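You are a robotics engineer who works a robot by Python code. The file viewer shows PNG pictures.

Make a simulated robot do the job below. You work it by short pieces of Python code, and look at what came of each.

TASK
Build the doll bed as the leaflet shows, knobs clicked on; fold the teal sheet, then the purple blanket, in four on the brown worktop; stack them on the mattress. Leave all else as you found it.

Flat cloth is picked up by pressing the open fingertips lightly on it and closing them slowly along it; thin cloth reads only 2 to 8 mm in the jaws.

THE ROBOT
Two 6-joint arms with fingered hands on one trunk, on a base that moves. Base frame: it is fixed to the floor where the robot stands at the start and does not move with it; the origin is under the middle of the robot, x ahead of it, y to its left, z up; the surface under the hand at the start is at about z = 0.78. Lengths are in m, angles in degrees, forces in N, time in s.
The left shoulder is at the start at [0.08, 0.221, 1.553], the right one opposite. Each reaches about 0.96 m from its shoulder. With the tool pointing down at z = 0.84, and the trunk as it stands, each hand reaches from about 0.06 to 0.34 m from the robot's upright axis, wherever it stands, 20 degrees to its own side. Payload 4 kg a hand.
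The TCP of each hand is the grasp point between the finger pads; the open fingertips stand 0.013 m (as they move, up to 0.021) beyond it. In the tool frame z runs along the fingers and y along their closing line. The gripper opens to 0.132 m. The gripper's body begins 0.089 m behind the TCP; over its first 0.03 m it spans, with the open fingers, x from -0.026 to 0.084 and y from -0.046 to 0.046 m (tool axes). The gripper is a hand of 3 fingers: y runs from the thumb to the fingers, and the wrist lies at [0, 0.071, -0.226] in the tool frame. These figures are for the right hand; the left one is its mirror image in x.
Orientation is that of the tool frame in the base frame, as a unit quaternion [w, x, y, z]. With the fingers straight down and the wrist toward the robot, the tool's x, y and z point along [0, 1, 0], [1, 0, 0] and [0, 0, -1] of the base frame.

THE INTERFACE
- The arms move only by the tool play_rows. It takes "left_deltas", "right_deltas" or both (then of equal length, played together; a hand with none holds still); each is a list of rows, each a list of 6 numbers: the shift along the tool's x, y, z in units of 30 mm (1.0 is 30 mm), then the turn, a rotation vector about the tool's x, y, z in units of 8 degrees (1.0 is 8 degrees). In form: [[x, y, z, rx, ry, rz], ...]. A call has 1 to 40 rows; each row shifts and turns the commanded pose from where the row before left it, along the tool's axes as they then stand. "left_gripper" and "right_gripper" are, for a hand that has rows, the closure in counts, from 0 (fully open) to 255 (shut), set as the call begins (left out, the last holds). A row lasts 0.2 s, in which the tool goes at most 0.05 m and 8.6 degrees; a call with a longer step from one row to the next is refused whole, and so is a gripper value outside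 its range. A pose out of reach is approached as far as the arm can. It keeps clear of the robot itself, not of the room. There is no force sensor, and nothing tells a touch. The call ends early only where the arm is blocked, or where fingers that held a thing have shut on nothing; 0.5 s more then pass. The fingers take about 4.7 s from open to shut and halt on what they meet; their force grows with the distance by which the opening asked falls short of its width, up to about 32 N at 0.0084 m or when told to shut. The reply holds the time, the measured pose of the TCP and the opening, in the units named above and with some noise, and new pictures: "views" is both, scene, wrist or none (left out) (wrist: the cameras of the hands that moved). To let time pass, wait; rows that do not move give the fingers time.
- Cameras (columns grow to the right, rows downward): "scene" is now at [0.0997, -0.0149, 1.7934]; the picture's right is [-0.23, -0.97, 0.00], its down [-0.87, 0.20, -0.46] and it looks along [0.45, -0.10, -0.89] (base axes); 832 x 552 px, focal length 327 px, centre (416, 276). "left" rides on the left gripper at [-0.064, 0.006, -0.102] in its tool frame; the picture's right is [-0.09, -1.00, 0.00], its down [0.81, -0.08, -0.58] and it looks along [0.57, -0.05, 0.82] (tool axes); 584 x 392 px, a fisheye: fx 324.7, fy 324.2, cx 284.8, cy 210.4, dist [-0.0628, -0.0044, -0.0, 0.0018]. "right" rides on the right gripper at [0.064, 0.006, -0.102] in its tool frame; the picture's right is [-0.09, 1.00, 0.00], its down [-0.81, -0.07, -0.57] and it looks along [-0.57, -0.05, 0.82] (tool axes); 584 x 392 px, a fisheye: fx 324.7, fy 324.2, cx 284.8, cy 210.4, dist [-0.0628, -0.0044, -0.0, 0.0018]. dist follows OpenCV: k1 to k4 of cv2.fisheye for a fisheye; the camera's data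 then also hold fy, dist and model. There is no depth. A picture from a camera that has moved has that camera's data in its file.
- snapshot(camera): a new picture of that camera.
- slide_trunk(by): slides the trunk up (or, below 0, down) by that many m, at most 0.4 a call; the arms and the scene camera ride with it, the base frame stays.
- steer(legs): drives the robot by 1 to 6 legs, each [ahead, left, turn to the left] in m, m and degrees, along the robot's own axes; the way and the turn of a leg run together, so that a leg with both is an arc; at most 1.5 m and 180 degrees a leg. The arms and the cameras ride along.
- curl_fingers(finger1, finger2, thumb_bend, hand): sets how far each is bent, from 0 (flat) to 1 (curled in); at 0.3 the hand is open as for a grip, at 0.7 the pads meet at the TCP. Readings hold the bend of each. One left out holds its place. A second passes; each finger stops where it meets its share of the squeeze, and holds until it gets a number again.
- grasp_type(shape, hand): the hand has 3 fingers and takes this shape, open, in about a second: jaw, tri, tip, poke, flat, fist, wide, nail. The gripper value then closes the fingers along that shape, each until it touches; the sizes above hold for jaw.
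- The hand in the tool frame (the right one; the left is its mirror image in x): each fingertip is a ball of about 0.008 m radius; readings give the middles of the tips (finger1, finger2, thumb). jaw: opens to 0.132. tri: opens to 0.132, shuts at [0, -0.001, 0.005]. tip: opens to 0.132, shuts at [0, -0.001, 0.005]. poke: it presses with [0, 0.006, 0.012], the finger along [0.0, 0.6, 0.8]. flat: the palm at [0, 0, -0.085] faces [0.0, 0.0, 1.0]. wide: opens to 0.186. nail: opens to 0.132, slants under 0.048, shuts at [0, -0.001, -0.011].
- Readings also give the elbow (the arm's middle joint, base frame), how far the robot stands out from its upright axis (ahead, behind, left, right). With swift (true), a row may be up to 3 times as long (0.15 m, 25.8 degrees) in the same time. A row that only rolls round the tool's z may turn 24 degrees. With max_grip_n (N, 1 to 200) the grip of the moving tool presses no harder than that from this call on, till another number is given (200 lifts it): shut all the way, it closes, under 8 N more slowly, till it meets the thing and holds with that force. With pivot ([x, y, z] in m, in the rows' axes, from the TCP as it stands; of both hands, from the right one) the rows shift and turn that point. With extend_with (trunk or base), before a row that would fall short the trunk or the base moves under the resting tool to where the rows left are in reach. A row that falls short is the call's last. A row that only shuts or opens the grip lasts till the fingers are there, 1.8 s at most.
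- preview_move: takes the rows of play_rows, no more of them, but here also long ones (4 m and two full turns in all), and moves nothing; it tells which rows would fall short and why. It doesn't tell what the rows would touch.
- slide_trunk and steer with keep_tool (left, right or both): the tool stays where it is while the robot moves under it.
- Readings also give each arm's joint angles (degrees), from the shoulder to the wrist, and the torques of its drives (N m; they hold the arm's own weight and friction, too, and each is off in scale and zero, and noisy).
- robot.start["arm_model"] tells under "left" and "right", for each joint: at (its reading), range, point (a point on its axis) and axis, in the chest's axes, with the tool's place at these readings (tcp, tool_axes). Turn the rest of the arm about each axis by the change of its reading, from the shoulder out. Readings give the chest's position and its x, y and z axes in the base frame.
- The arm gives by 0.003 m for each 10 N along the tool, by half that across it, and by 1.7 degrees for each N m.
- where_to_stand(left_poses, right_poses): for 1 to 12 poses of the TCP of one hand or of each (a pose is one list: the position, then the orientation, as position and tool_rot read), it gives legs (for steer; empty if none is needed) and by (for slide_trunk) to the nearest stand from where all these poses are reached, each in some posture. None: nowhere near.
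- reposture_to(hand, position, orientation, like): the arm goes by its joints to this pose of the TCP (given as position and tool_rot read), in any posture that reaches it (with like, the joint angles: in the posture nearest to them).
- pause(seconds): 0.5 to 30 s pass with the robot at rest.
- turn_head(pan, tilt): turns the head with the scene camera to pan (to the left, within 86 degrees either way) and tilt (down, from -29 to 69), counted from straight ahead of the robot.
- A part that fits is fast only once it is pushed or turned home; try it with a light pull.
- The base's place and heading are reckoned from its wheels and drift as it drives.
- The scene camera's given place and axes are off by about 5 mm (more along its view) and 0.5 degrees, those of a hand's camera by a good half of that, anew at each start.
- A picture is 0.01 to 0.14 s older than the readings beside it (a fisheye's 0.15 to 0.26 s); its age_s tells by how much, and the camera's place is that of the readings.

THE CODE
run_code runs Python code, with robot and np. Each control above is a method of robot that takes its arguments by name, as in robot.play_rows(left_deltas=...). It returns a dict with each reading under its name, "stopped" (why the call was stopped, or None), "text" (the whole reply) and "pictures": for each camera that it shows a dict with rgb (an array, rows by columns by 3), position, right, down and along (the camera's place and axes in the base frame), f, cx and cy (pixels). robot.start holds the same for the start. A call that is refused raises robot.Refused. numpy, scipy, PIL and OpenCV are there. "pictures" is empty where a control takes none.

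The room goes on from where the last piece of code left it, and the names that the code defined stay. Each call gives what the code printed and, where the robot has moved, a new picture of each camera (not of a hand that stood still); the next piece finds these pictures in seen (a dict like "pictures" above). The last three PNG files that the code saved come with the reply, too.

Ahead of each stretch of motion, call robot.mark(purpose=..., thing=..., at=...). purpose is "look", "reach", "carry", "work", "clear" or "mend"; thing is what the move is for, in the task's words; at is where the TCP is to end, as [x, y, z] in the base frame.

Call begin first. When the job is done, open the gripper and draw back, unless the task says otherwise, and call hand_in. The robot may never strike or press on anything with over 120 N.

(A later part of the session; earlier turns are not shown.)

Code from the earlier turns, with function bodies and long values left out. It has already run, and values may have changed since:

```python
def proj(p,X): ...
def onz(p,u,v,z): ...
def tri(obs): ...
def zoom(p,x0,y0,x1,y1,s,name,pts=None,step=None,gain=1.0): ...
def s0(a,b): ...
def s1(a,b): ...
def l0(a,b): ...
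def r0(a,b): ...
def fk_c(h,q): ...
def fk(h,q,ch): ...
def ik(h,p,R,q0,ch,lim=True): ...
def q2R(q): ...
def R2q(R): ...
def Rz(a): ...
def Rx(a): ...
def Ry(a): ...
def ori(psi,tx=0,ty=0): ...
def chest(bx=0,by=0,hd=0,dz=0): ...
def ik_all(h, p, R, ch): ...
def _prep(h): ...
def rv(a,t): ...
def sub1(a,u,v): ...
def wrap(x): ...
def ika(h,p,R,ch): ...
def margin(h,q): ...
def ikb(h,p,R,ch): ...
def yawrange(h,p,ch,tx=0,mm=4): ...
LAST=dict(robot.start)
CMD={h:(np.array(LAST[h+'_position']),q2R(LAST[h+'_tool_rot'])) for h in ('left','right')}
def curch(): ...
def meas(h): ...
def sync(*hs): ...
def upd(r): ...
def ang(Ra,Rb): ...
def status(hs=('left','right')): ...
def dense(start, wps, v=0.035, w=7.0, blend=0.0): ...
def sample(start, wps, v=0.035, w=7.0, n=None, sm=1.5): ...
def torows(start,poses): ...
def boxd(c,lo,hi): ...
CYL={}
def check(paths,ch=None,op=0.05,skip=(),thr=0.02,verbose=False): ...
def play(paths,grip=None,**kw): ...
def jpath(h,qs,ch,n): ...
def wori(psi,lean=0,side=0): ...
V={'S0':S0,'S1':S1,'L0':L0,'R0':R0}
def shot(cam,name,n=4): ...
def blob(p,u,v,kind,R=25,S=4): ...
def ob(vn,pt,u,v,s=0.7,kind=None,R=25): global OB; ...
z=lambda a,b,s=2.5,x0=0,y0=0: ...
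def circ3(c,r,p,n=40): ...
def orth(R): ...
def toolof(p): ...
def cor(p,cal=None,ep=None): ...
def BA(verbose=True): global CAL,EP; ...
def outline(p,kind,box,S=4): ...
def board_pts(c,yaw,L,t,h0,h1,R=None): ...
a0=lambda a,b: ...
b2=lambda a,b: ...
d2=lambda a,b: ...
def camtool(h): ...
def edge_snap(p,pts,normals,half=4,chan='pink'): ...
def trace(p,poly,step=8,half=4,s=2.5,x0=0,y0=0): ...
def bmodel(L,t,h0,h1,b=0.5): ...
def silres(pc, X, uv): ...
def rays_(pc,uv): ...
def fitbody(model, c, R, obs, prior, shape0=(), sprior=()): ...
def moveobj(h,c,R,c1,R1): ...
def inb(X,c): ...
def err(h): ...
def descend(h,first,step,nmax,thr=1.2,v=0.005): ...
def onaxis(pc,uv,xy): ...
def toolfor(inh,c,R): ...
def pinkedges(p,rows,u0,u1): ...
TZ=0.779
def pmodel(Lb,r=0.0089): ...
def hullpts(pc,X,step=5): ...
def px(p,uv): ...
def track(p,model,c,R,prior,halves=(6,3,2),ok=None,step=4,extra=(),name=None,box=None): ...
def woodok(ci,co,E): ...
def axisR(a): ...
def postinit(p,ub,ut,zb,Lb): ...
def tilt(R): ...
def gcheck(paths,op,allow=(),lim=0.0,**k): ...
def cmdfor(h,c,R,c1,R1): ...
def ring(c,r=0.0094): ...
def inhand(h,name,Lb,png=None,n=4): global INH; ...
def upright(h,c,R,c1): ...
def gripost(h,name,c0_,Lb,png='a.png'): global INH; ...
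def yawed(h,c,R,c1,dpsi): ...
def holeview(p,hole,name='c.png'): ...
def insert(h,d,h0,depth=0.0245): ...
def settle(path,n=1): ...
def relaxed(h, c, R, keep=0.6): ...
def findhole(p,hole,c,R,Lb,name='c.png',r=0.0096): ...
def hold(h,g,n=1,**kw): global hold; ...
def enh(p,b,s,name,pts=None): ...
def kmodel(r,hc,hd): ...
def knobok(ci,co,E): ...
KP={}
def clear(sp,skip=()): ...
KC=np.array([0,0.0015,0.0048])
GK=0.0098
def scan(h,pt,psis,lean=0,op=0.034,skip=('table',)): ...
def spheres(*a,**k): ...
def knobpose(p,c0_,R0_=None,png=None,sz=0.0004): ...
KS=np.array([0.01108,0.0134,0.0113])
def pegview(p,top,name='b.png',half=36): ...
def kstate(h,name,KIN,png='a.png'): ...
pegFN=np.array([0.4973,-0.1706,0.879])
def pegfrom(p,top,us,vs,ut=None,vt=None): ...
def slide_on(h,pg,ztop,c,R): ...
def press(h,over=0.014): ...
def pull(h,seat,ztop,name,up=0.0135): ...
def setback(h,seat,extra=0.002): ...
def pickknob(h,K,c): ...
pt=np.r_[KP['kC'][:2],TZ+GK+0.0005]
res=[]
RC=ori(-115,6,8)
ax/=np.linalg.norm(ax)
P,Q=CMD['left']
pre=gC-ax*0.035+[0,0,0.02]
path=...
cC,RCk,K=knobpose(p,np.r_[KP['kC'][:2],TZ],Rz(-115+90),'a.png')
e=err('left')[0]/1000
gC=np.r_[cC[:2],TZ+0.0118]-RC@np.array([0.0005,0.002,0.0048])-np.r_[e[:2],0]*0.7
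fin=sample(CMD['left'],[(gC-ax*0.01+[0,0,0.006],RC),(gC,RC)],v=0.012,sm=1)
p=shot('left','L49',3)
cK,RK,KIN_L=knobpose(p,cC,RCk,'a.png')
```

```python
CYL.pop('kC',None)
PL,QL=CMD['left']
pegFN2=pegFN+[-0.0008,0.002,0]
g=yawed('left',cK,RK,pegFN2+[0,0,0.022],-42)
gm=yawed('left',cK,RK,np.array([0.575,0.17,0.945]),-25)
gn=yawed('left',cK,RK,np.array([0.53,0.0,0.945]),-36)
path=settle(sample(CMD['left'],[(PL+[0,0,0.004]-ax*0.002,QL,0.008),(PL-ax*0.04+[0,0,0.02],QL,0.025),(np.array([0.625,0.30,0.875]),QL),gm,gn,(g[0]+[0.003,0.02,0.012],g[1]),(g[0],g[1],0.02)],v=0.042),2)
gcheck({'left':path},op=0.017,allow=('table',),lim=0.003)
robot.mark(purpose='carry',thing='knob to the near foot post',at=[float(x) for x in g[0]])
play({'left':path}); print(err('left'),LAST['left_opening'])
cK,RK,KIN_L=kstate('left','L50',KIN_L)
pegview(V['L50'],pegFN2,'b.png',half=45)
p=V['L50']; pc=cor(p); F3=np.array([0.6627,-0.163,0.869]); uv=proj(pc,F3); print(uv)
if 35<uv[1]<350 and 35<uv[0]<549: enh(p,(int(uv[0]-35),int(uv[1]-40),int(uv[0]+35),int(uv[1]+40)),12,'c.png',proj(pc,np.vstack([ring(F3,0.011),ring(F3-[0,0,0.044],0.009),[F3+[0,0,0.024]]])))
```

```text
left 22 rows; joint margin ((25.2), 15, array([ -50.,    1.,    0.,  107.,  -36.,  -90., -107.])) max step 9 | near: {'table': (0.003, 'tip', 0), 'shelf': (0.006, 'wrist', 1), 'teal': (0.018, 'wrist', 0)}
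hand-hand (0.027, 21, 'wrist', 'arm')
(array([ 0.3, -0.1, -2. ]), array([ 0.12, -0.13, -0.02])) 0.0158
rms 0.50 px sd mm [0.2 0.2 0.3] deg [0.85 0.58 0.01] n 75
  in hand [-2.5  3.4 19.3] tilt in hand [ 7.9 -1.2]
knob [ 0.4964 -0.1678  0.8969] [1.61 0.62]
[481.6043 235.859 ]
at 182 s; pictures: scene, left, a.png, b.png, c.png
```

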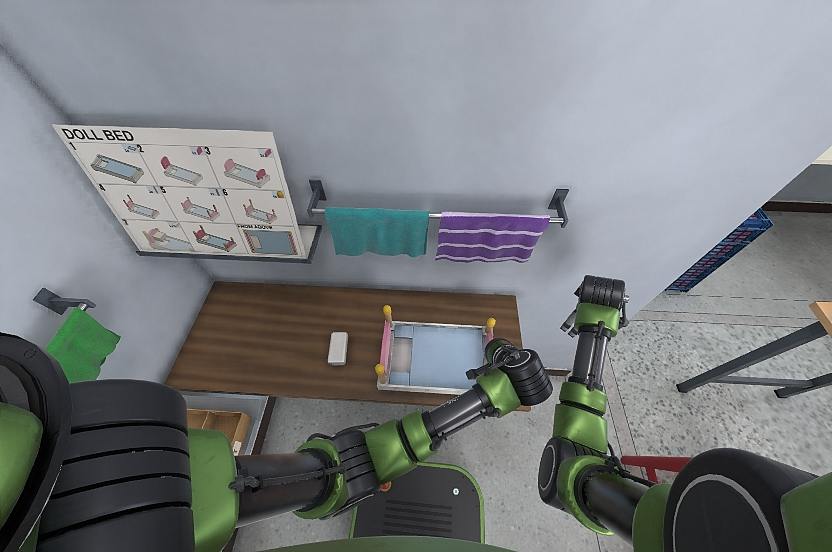

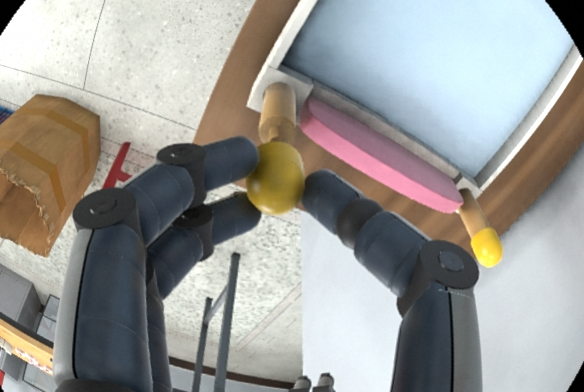

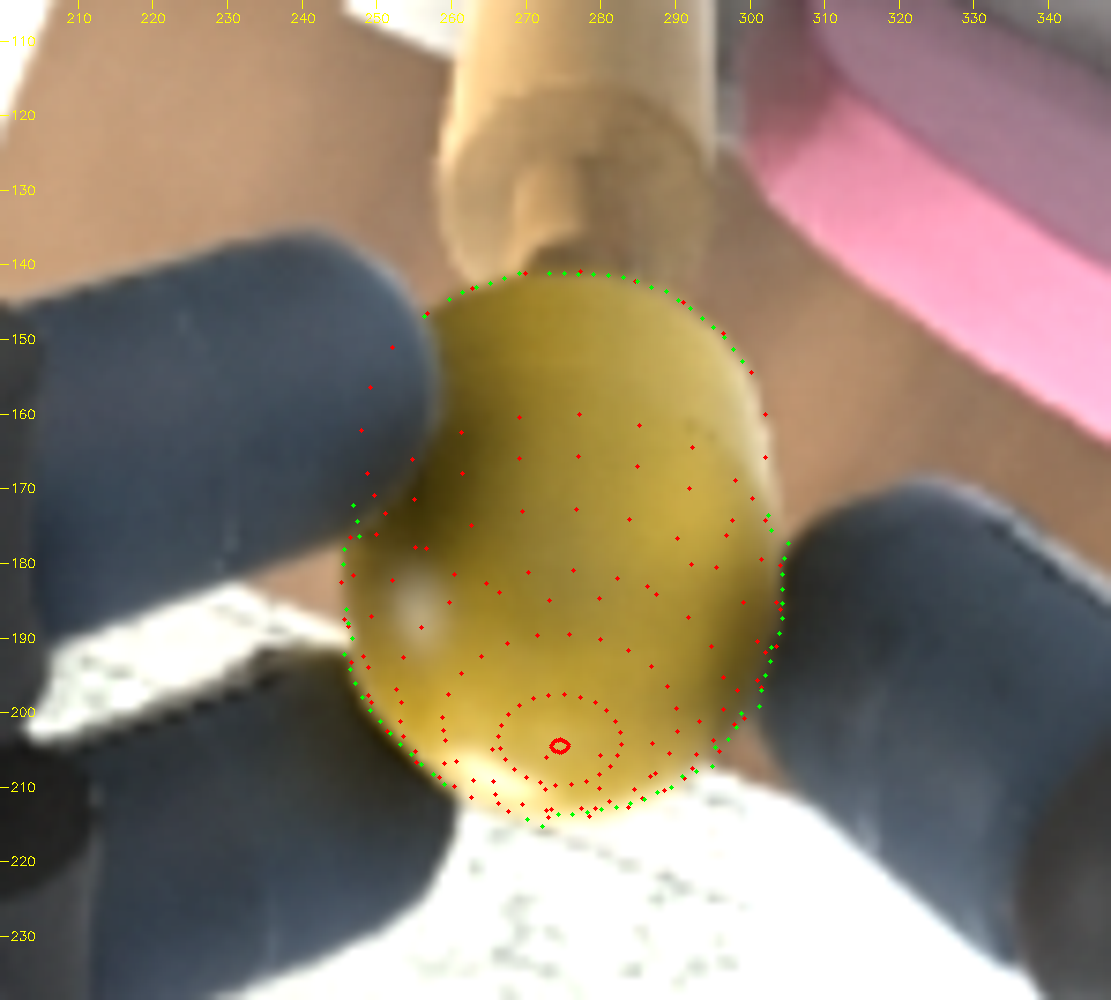

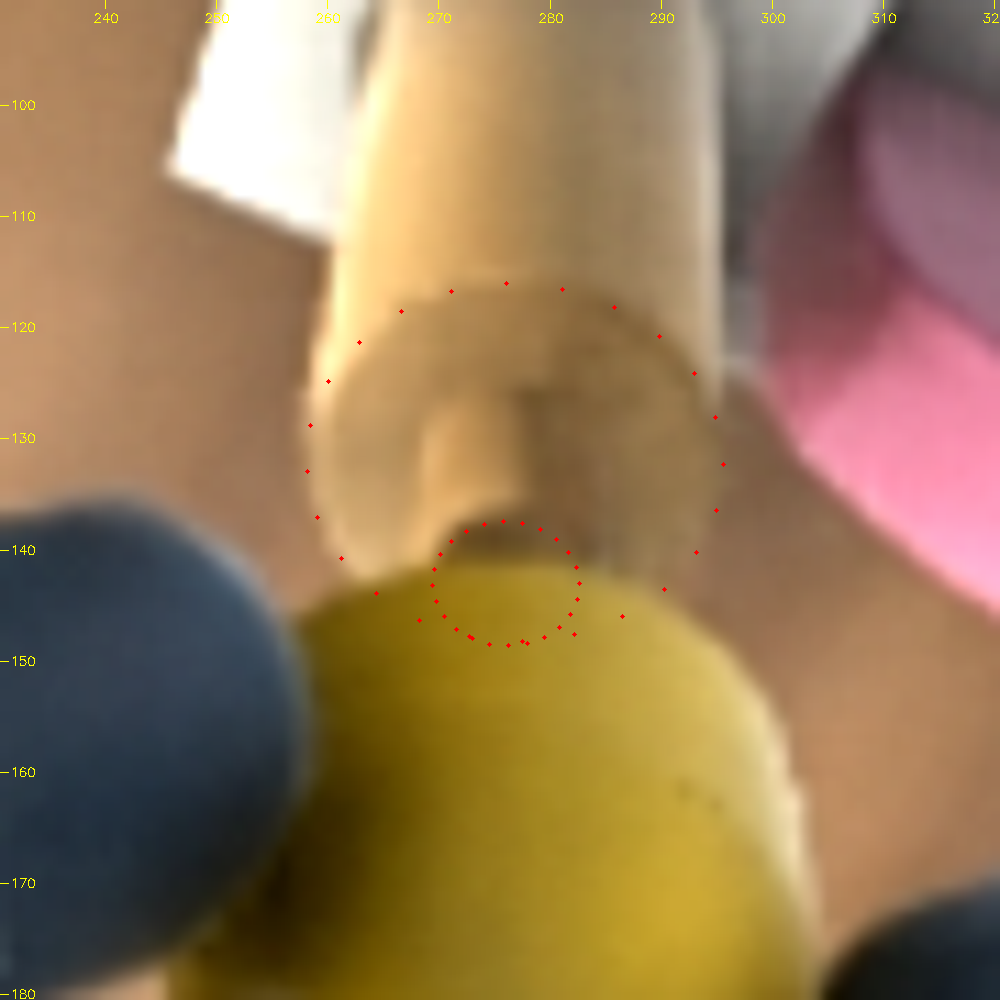

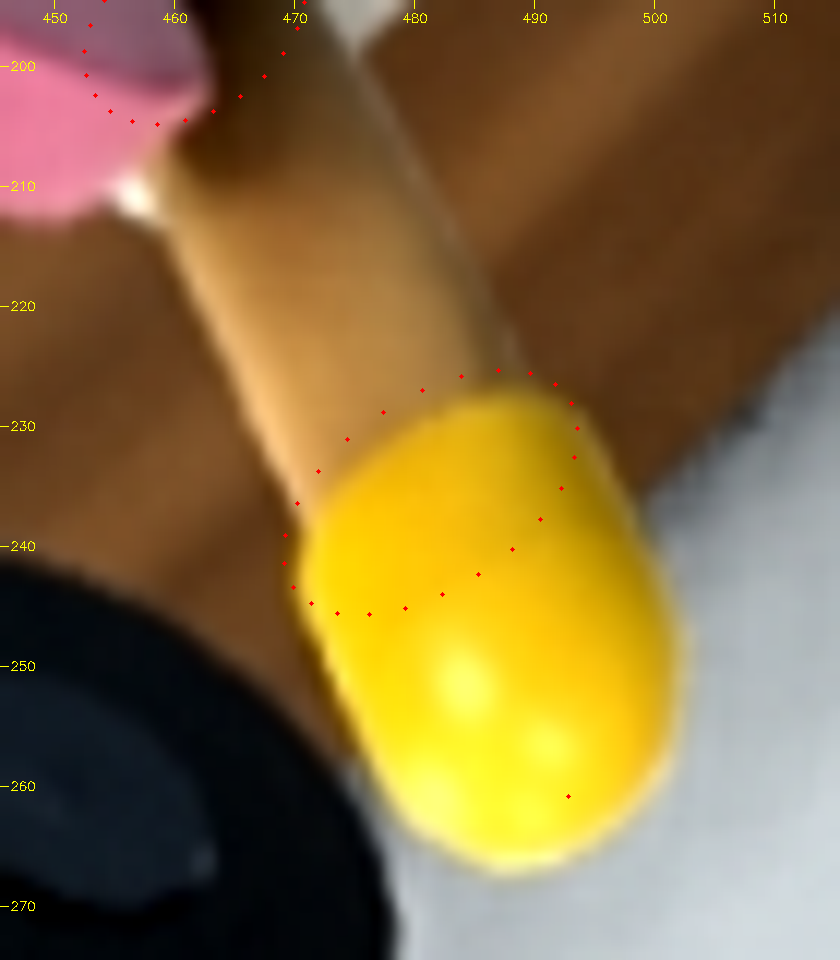

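```python
pg=pegfrom(V['L50'],pegFN2,276.9,116.3,276.3,136.8)
e0=err('left')[0]/1000
g=upright('left',cK,RK,np.r_[pg,0.881]); P,Q=g; P=P+[0,0,e0[2]]*np.array([0,0,0.7])
robot.mark(purpose='work',thing='press the knob onto the near foot post',at=[float(x) for x in P-[0,0,0.012]])
play({'left':settle(sample(CMD['left'],[(P+[0,0,0.004],Q,0.008),(P-[0,0,0.006],Q,0.004)],sm=1),1)}); print(err('left'))
c2,R2,K2=kstate('left','L51',KIN_L)
```

```text
peg [array([ 0.4957, -0.168 ]), array([ 0.4964, -0.1685])] nominal [ 0.4965 -0.1686]
(array([ 0.5,  0. , -1.4]), array([-0.1 ,  0.03, -0.01]))
rms 0.63 px sd mm [0.2 0.2 0.3] deg [0.86 0.66 0.01] n 79
  in hand [-2.5  3.2 18.8] tilt in hand [ 8.3 -0.6]
knob [ 0.4963 -0.168   0.8748] [-0.28 -0.32]
at 184 s; pictures: scene, left, a.png
```

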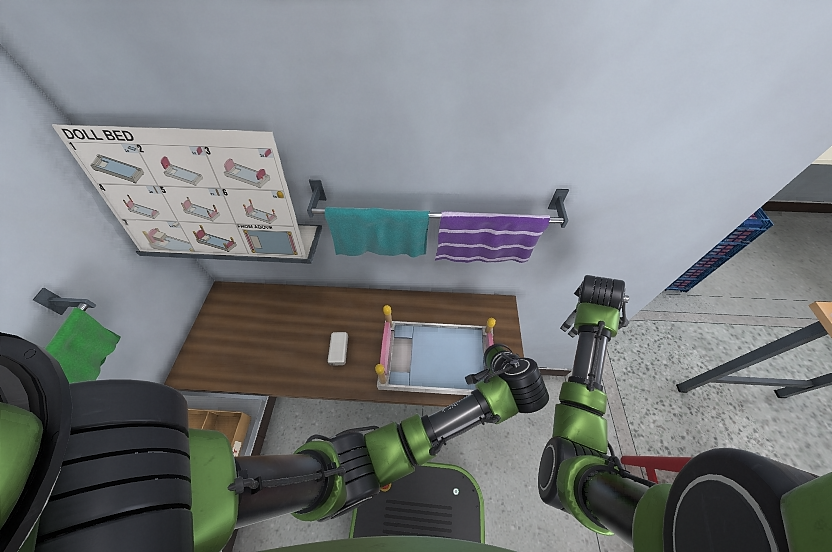

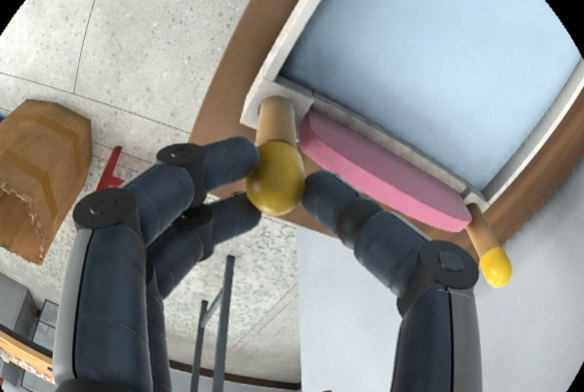

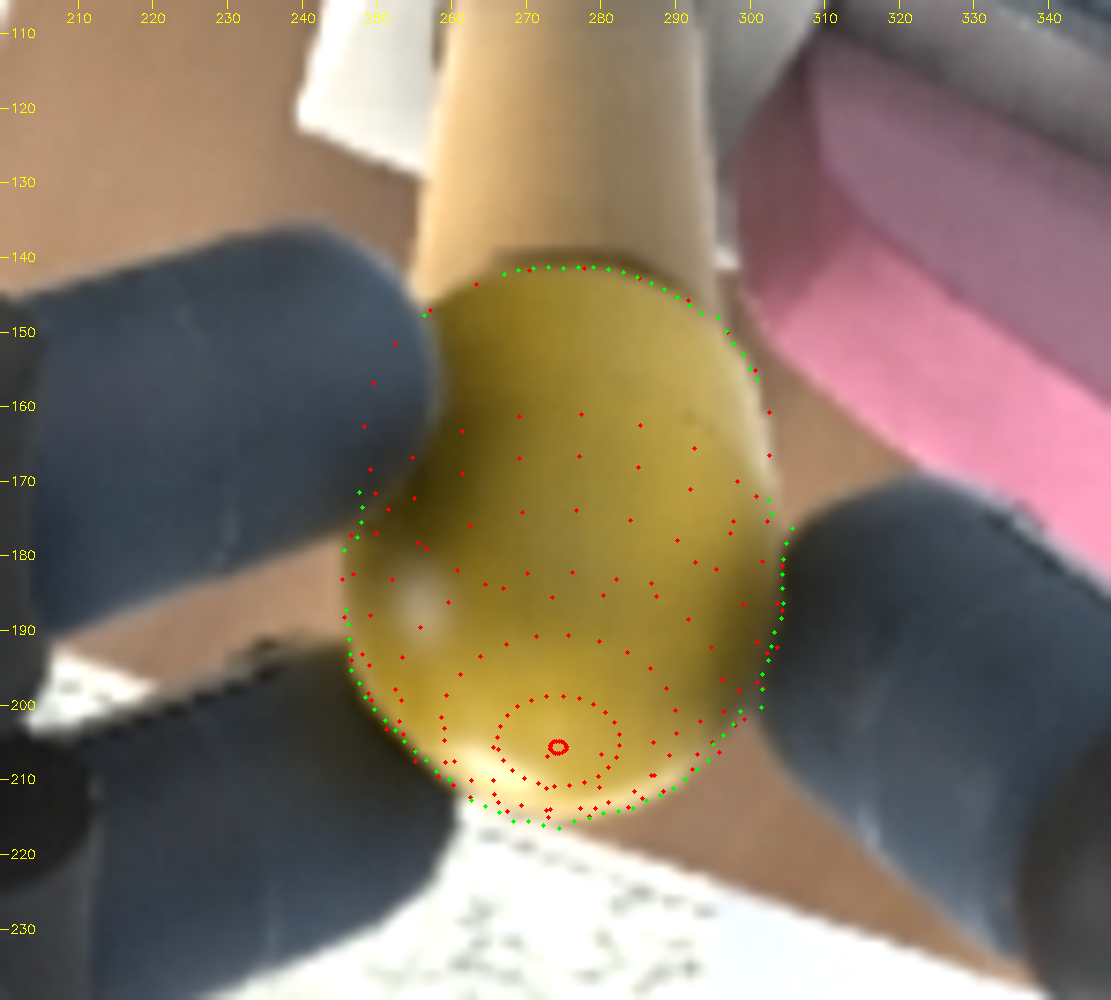

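```python
seat=press('left',0.0165)
if err('left')[0][2]>5:
    robot.mark(purpose='work',thing='light pull on the knob to check its click',at=[float(x) for x in seat[0]+[0,0,0.011]])
    pull('left',seat,0.879,'L52',0.010)
    c2,R2,K2=kstate('left','L52',KIN_L,'b.png')
```

```text
(array([ 0.2,  0.2, -1.2]), array([-0.09,  0.02,  0.02]))
press (array([ 0.8, -0.3,  1.3]), array([-0.16,  0.22,  0.07])) 0.0143 [-2.69, 9.94, 0.9, 4.82, 0.05, -0.05, -0.2]
at 187 s; pictures: scene, left
```

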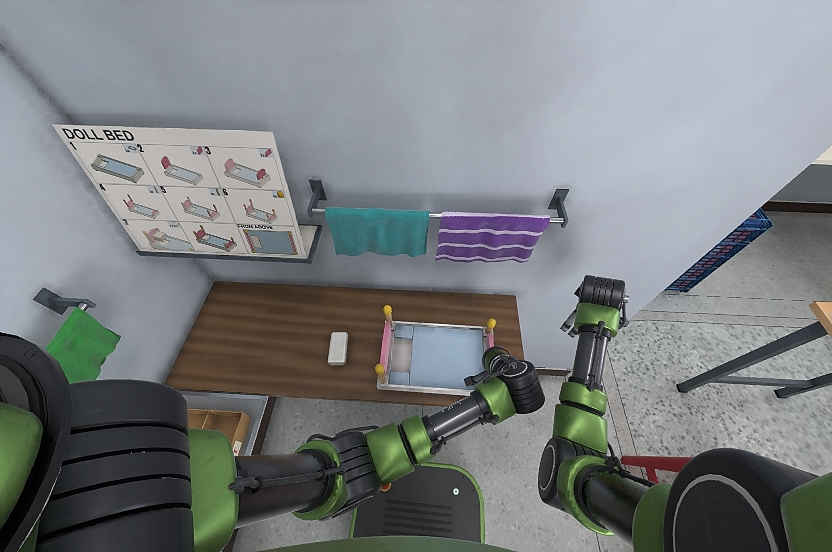

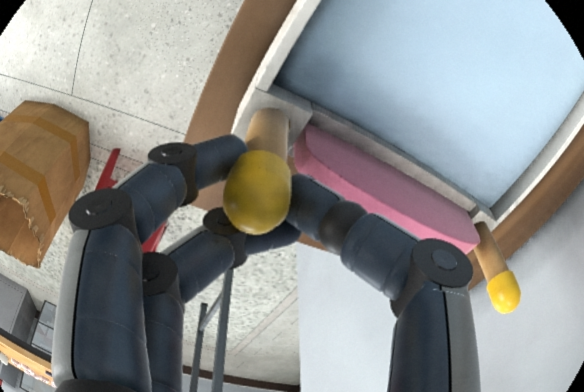

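```python
robot.mark(purpose='mend',thing='regrip the near foot knob after a finger slid past it',at=[0.4965,-0.168,0.884])
P,Q=CMD['left']
RN=ori(-157,0,0); gN=np.array([0.4962,-0.168,0.869+0.0098+0.002])-RN@KC
path=[(P,Q)]*3+settle(sample(CMD['left'],[(gN+[0,0,0.004],RN,0.008)],w=4,sm=1),1)
gcheck({'left':path},op=0.036,allow=('post2',),lim=0.002)
play({'left':path},grip={'left':180}); print(err('left'),LAST['left_opening'])
p=shot('left','L52',3)
cK,RK,K=knobpose(p,np.array([0.4962,-0.168,0.870]),Rz(-157+90),'a.png',sz=0.003); print(cK,tilt(RK))
```

```text
left 8 rows; joint margin ((25.0), 7, array([-60.,  15.,   0.,  81., -40., -90., -99.])) max step 3 | near: {'post2': (0.008, 'tip', 2), 'fb': (0.009, 'tip', 2)}
hand-hand (-0.003, 6, 'wrist', 'arm')
Traceback (most recent call last):
  File "code109", line 5, in <module>
    gcheck({'left':path},op=0.036,allow=('post2',),lim=0.002)
    ~~~~~~^^^^^^^^^^^^^^^^^^^^^^^^^^^^^^^^^^^^^^^^^^^^^^^^^^^
  File "code52", line 42, in gcheck
    assert not bad,'check failed'
           ^^^^^^^
AssertionError: check failed
at 187 s; pictures: none, as the robot has not moved
```

```python
for psi,ty,ln in ((-165,0,0),(-170,0,0),(-175,0,0),(-170,3,0)):
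    RN=ori(psi,ln,ty); gN=np.array([0.4962,-0.168,0.869+0.0098+0.002])-RN@KC
    path=[(P,Q)]*3+settle(sample(CMD['left'],[(gN+[0,0,0.004],RN,0.008)],w=4,sm=1),1)
    print(psi,ty); check({'left':path+[(gN-[0,0,0.016],RN)]},op=0.036)
```

```text
-165 0
left 9 rows; joint margin (np.float64(29.7), 6, array([ -60.,   13.,    0.,   83.,  -38.,  -85., -105.])) max step 4 | near: {'post2': (0.008, 'tip', 2), 'fb': (0.005, 'tip', 8)}
hand-hand (0.007, 7, 'wrist', 'arm')
-170 0
left 10 rows; joint margin (np.float64(32.7), 8, array([ -60.,   12.,    0.,   84.,  -37.,  -82., -110.])) max step 4 | near: {'post2': (0.008, 'tip', 2), 'fb': (0.004, 'tip', 9)}
hand-hand (0.013, 8, 'wrist', 'arm')
-175 0
left 11 rows; joint margin (np.float64(32.7), 0, array([-60.,  10.,   0.,  84., -40., -82., -92.])) max step 4 | near: {'post2': (0.008, 'tip', 2), 'fb': (0.004, 'tip', 10)}
hand-hand (0.018, 9, 'wrist', 'arm')
-170 3
left 10 rows; joint margin (np.float64(32.7), 0, array([-60.,  10.,   0.,  84., -40., -82., -92.])) max step 4 | near: {'post2': (0.008, 'tip', 2), 'fb': (0.004, 'tip', 9)}
hand-hand (0.02, 0, 'wrist', 'arm')
at 187 s; pictures: none, as the robot has not moved
```

```python
RN=ori(-170,0,0); gN=np.array([0.4962,-0.168,0.869+0.0098+0.002])-RN@KC
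path=[(P,Q)]*3+settle(sample(CMD['left'],[(gN+[0,0,0.004],RN,0.008)],w=5,sm=1),1)
gcheck({'left':path},op=0.036,allow=('post2',),lim=0.002)
play({'left':path},grip={'left':180}); print(err('left'),LAST['left_opening'])
p=shot('left','L52',3)
cK,RK,K=knobpose(p,np.array([0.4962,-0.168,0.870]),Rz(-170+90),'a.png',sz=0.003); print(cK,tilt(RK))
```

```text
left 9 rows; joint margin ((32.7), 8, array([ -60.,   12.,    0.,   84.,  -37.,  -82., -110.])) max step 4 | near: {'post2': (0.008, 'tip', 2), 'fb': (0.009, 'tip', 2)}
hand-hand (0.013, 8, 'wrist', 'arm')
(array([ 0.6,  0.1, -1.6]), array([ 0.18,  0.09, -0.15])) 0.0384
rms 0.39 px sd mm [0.2 0.1 0.3] deg [0.53 0.6  0.01] n 97
  in hand [-0.7  4.7 17.9] tilt in hand [0.1 2.2]
[ 0.4935 -0.1676  0.8701] [-2.05 -0.63]
at 190 s; pictures: scene, left, a.png
```

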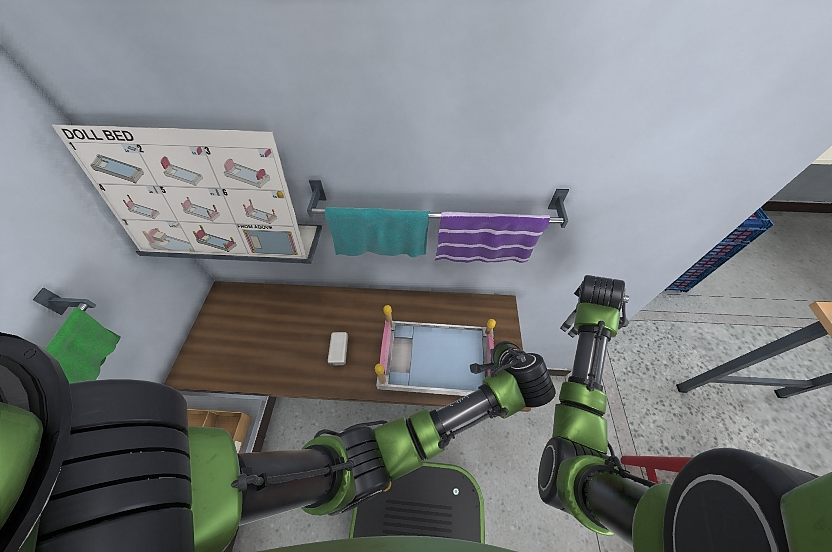

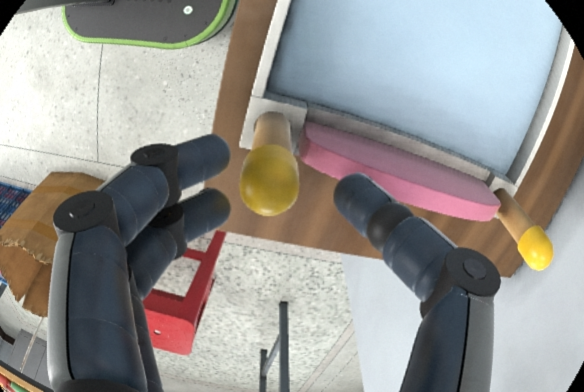

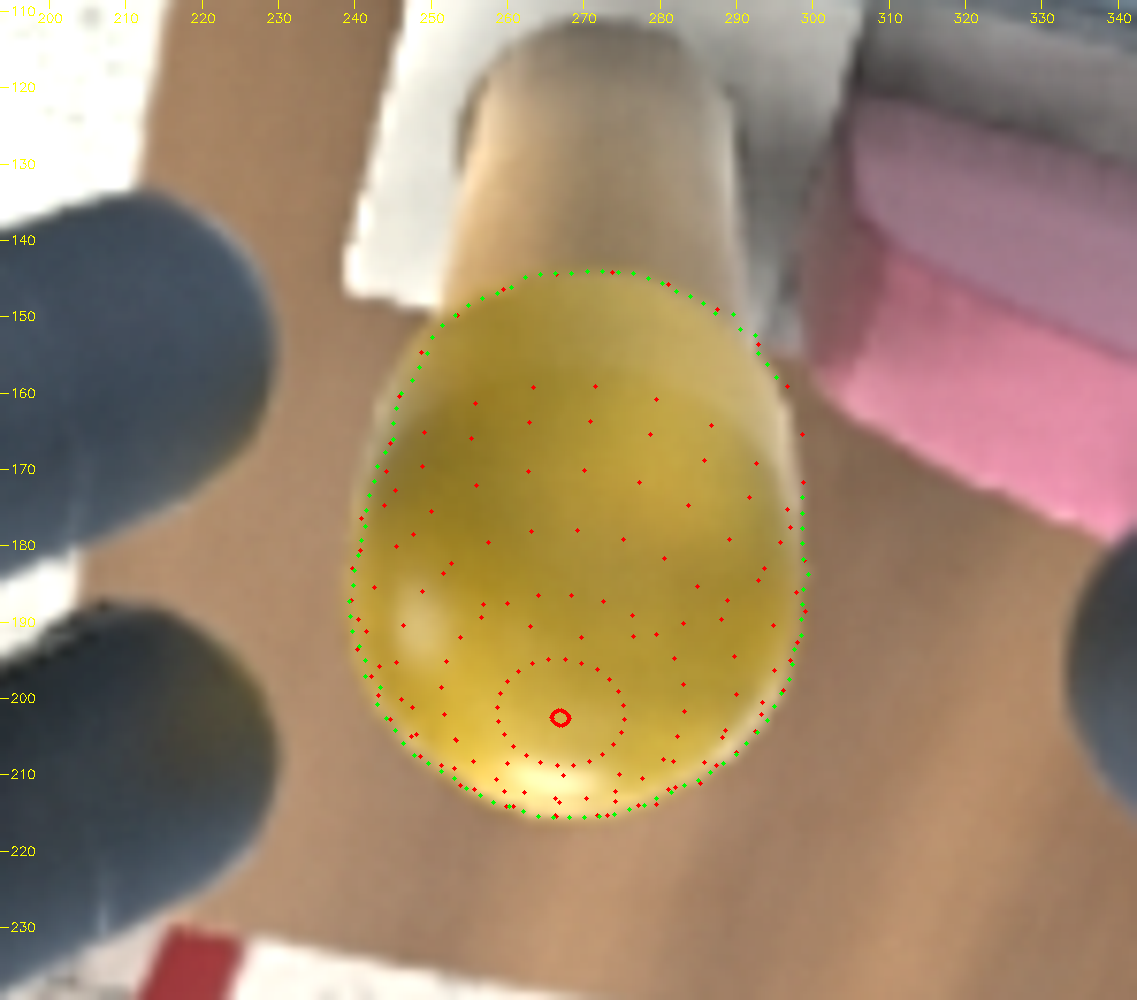

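```python
P,Q=CMD['left']; t,Qm=camtool('left')
d=Qm@(K[0]-np.array([0.0006,0.0025,0.0145])); P0=P+d
robot.mark(purpose='work',thing='press the knob onto the near foot post',at=[float(x) for x in P0])
play({'left':[(P+d*0.7,Q),(P0,Q),(P0,Q),(P0,Q),(P0,Q)]},grip={'left':226}); print(err('left'),LAST['left_opening'])
play({'left':[(P0-[0,0,0.0005],Q),(P0-[0,0,0.0015],Q),(P0-[0,0,0.003],Q)]+sample((P0-[0,0,0.003],Q),[(P0-Q[:,1]*0.001-[0,0,0.0165],Q,0.003)],sm=0.5)},grip={'left':255}); print('press',err('left'),LAST['left_opening'],LAST['left_joint torques'])
seat=(P0-[0,0,0.001],Q)
if err('left')[0][2]>4:
    robot.mark(purpose='work',thing='light pull on the knob to check its click',at=[float(x) for x in seat[0]+[0,0,0.011]])
    pull('left',seat,0.879,'L53',0.011)
    c2,R2,K2=kstate('left','L53',(np.array([0.001,0.0025,0.0125]),K[1]),'b.png')
```

```text
(array([ 0.4,  0.1, -1.7]), array([ 0.19,  0.2 , -0.13])) 0.0176
press (array([ 1.1, -1.4,  7.9]), array([-0.1 ,  0.17, -0.16])) 0.0178 [0.01, 6.81, -0.1, 0.42, 0.23, 0.73, 0.2]
pull (array([ 0.4,  0.4, -1.1]), array([ 0.17,  0.12, -0.16])) 0.016
rms 0.49 px sd mm [0.2 0.1 0.3] deg [0.69 0.51 0.01] n 90
  in hand [ 1.2  2.9 11. ] tilt in hand [0.1 1. ]
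knob [ 0.4931 -0.168   0.8841] [-0.85 -0.39]
at 196 s; pictures: scene, left, a.png, b.png
```

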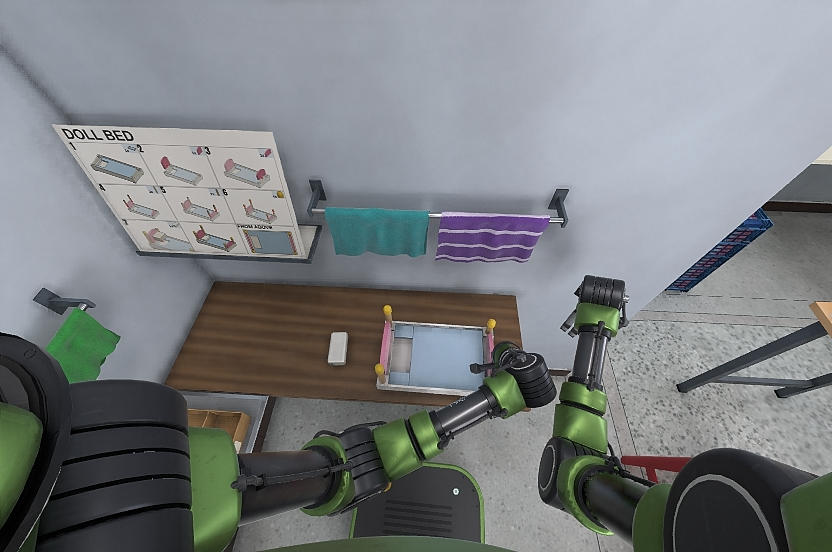

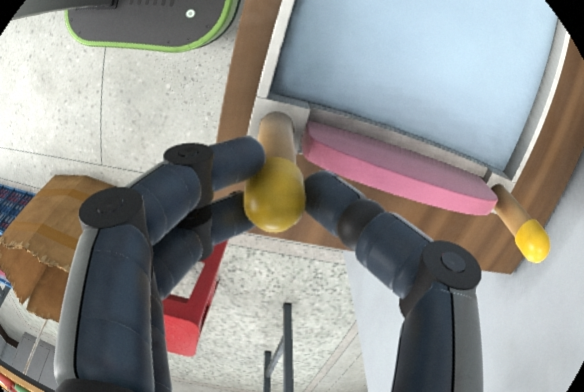

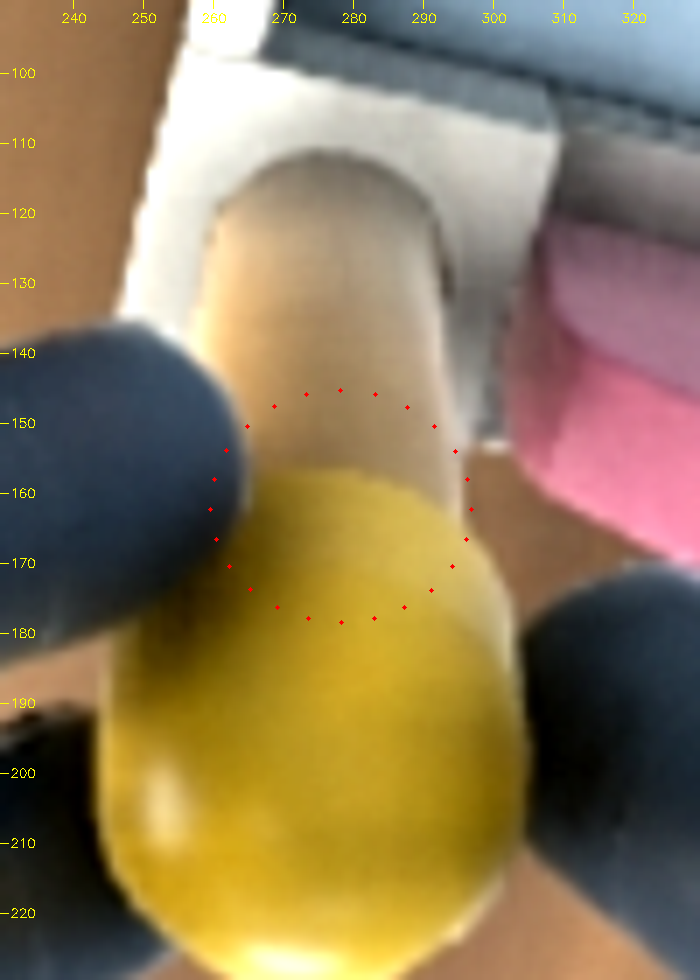

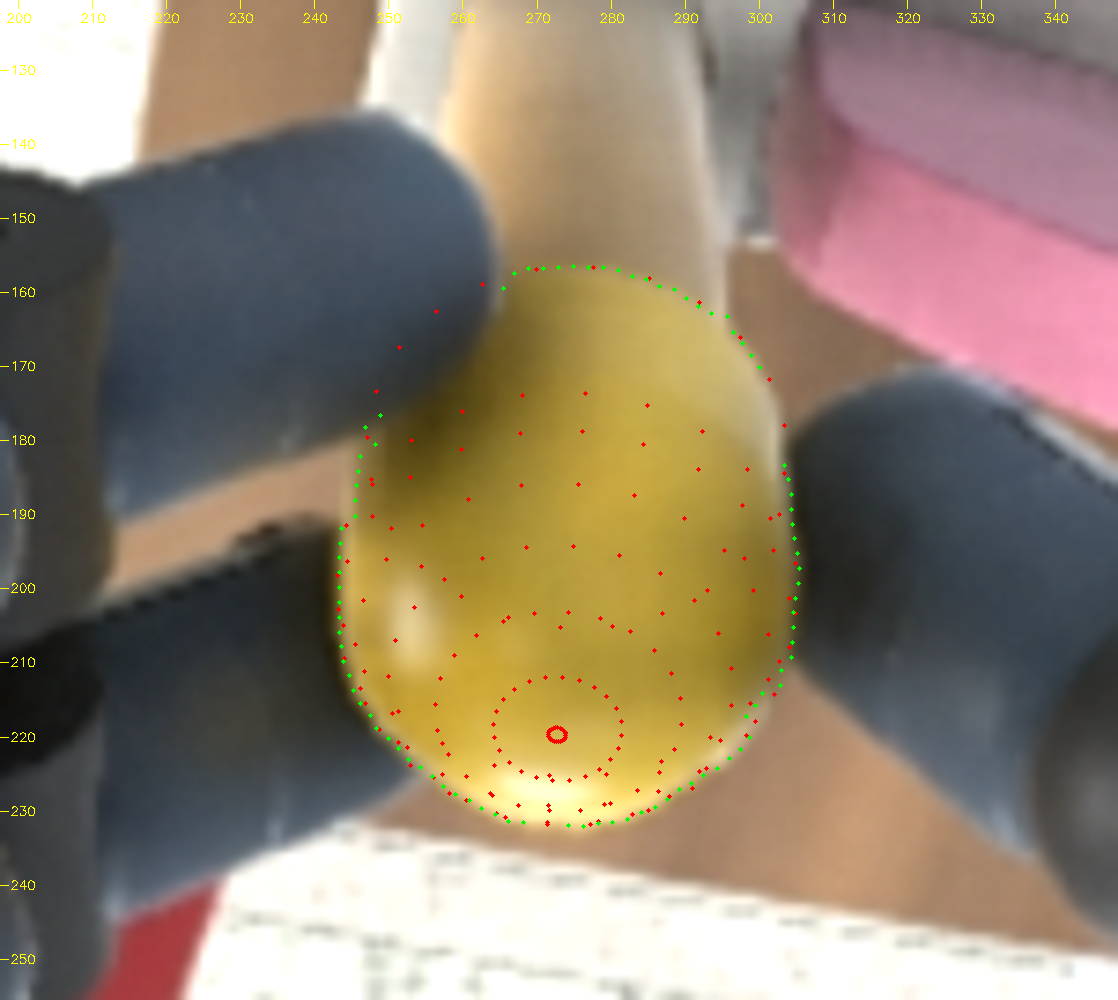

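```python
P,Q=CMD['left']
play({'left':sample(CMD['left'],[(P-[0,0,0.0165],Q,0.006)],sm=1)}); print(err('left'))
robot.mark(purpose='clear',thing='near foot knob',at=[0.494,-0.168,0.92])
hold('left',180,4); print(LAST['left_opening'],err('left'))
p=shot('left','L54',4)
cK,RK,K=knobpose(p,np.array([0.4935,-0.168,0.869]),Rz(-170+90),'a.png',sz=0.003); print(cK,tilt(RK))
pc=cor(p); F3=np.array([0.6612,-0.1635,0.869]); uv=proj(pc,F3-[0,0,0.012]); print(uv)
enh(p,(int(uv[0]-50),int(uv[1]-55),int(min(584,uv[0]+45)),int(uv[1]+55)),10,'c.png',proj(pc,np.vstack([ring(F3,0.011),ring(F3-[0,0,0.044],0.009),[F3+[0,0,0.0247]]])))
```

```text
(array([ 0.9,  0.4, -1.8]), array([ 0.17,  0.13, -0.14]))
0.0384 (array([ 0.9,  0.4, -2. ]), array([ 0.17,  0.12, -0.13]))
rms 0.52 px sd mm [0.2 0.1 0.4] deg [0.53 1.22 0.01] n 106
  in hand [0.2 3.6 8.6] tilt in hand [ 1.7 -0.6]
[ 0.4927 -0.1672  0.8691] [ 1.01 -1.77]
[529.5556 234.6755]
at 199 s; pictures: scene, left, a.png, c.png
```

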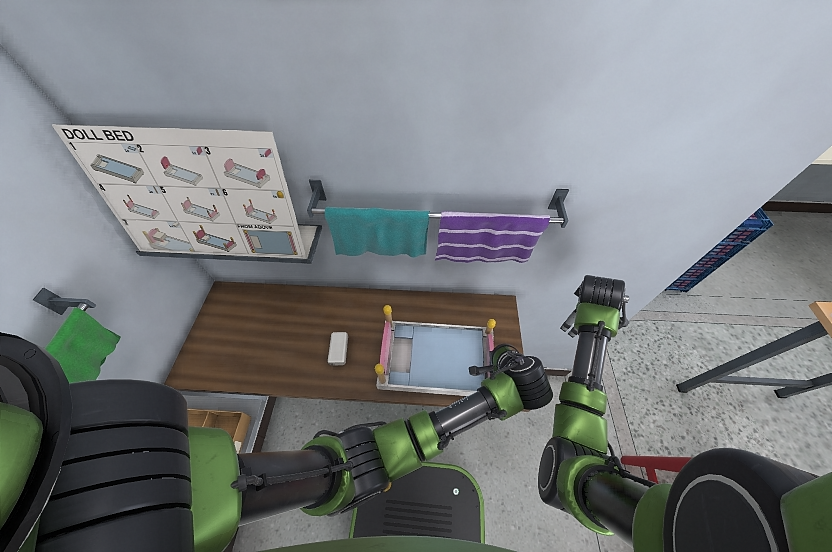

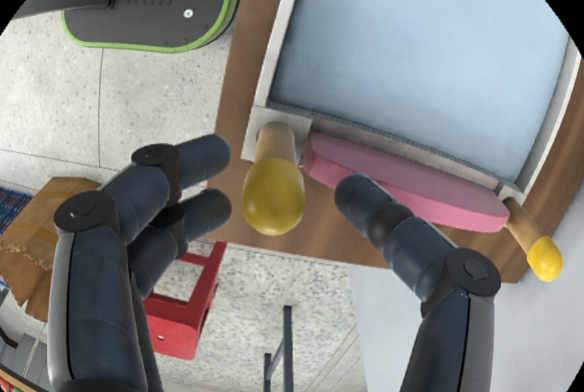

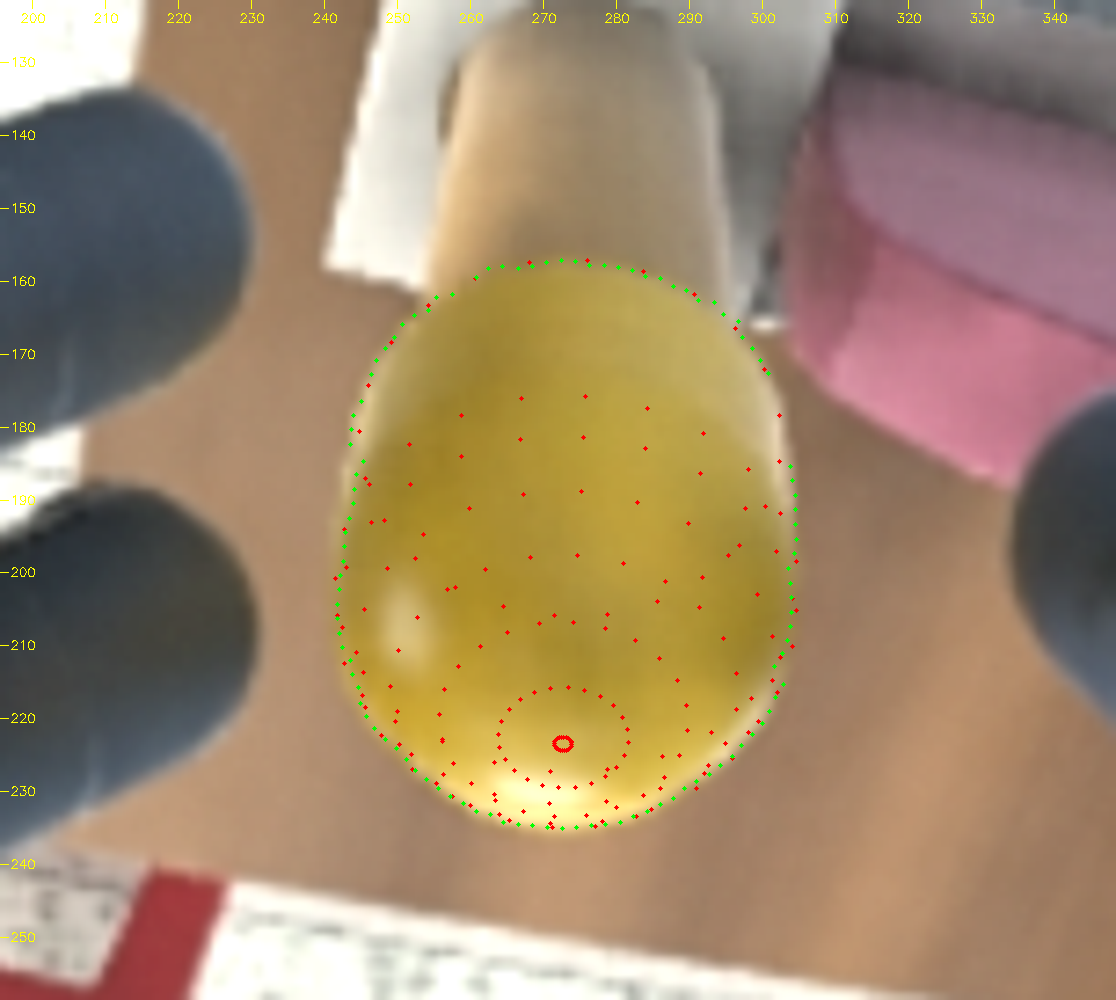

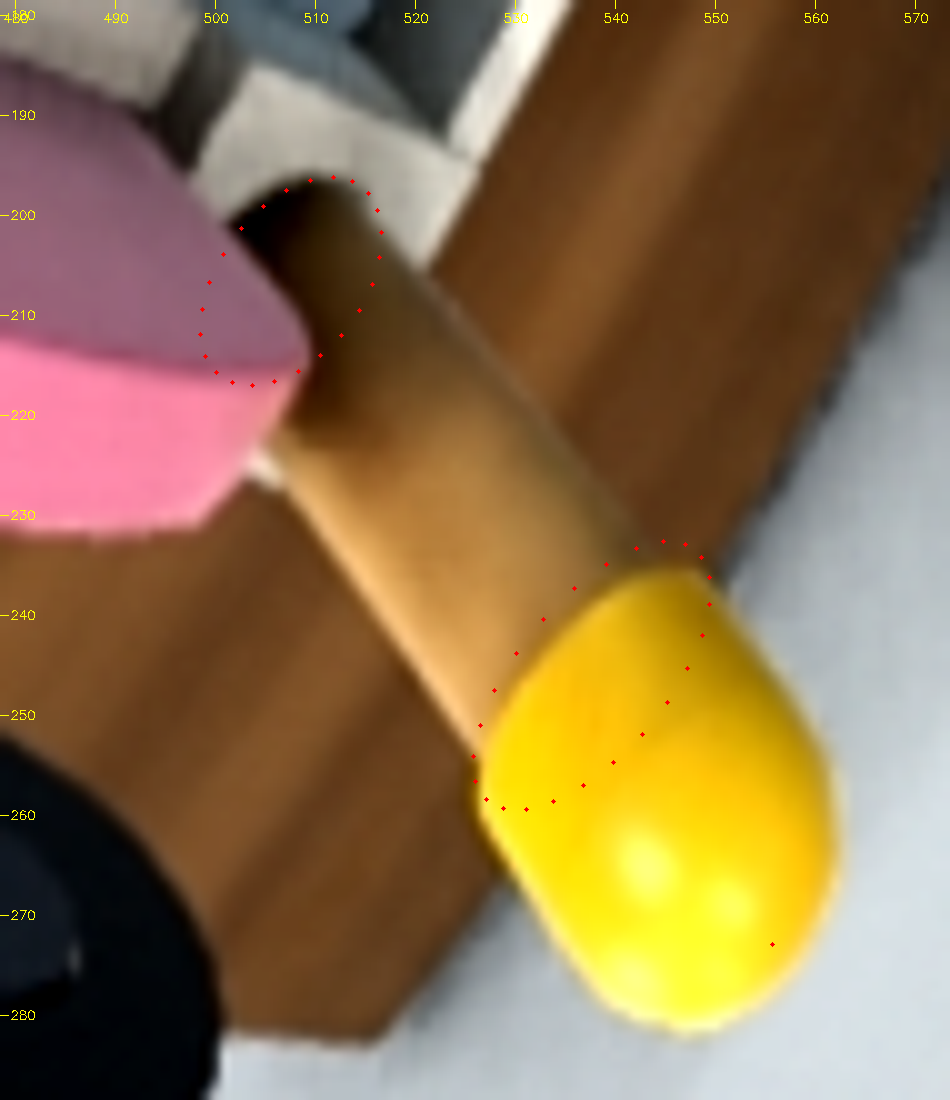

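```python
CYL['post2']=(0.493,-0.168,0.893,0.011)
P,Q=CMD['left']; RM=ori(-178,0,0)
path=settle(sample(CMD['left'],[(P+[0,0,0.04],Q,0.02),(np.array([0.577,0.0,0.925]),RM,0.035)]),2)
gcheck({'left':path},op=0.05,allow=('post2',),lim=0.003)
robot.mark(purpose='reach',thing='pillow, passing over the mattress',at=[0.577,0.0,0.925])
play({'left':path},grip={'left':120}); print(err('left'),LAST['left_opening'])
p=shot('left','L55',6); pc=cor(p)
for nm,F3,f in (('FN',np.array([0.4945,-0.1685,0.869]),'a.png'),('FF',np.array([0.6612,-0.1635,0.869]),'b.png')):
    uv=proj(pc,F3-[0,0,0.01]); print(nm,uv)
    enh(p,(int(uv[0]-40),int(uv[1]-50),int(uv[0]+40),int(min(392,uv[1]+50))),11,f,proj(pc,np.vstack([ring(F3,0.011),ring(F3-[0,0,0.044],0.009),[F3+[0,0,0.0247]]])))
```

```text
left 11 rows; joint margin ((29.6), 2, array([ -59.,   11.,    0.,   90.,  -37.,  -85., -114.])) max step 6 | near: {'post2': (0.014, 'tip', 0), 'fb': (0.019, 'tip', 0)}
hand-hand (0.013, 0, 'wrist', 'arm')
(array([ 0.9,  0.1, -1.3]), array([-0.13, -0.07,  0.04])) 0.0693
FN [163.8281 306.8282]
FF [351.6533 320.6902]
at 201 s; pictures: scene, left, a.png, b.png
```

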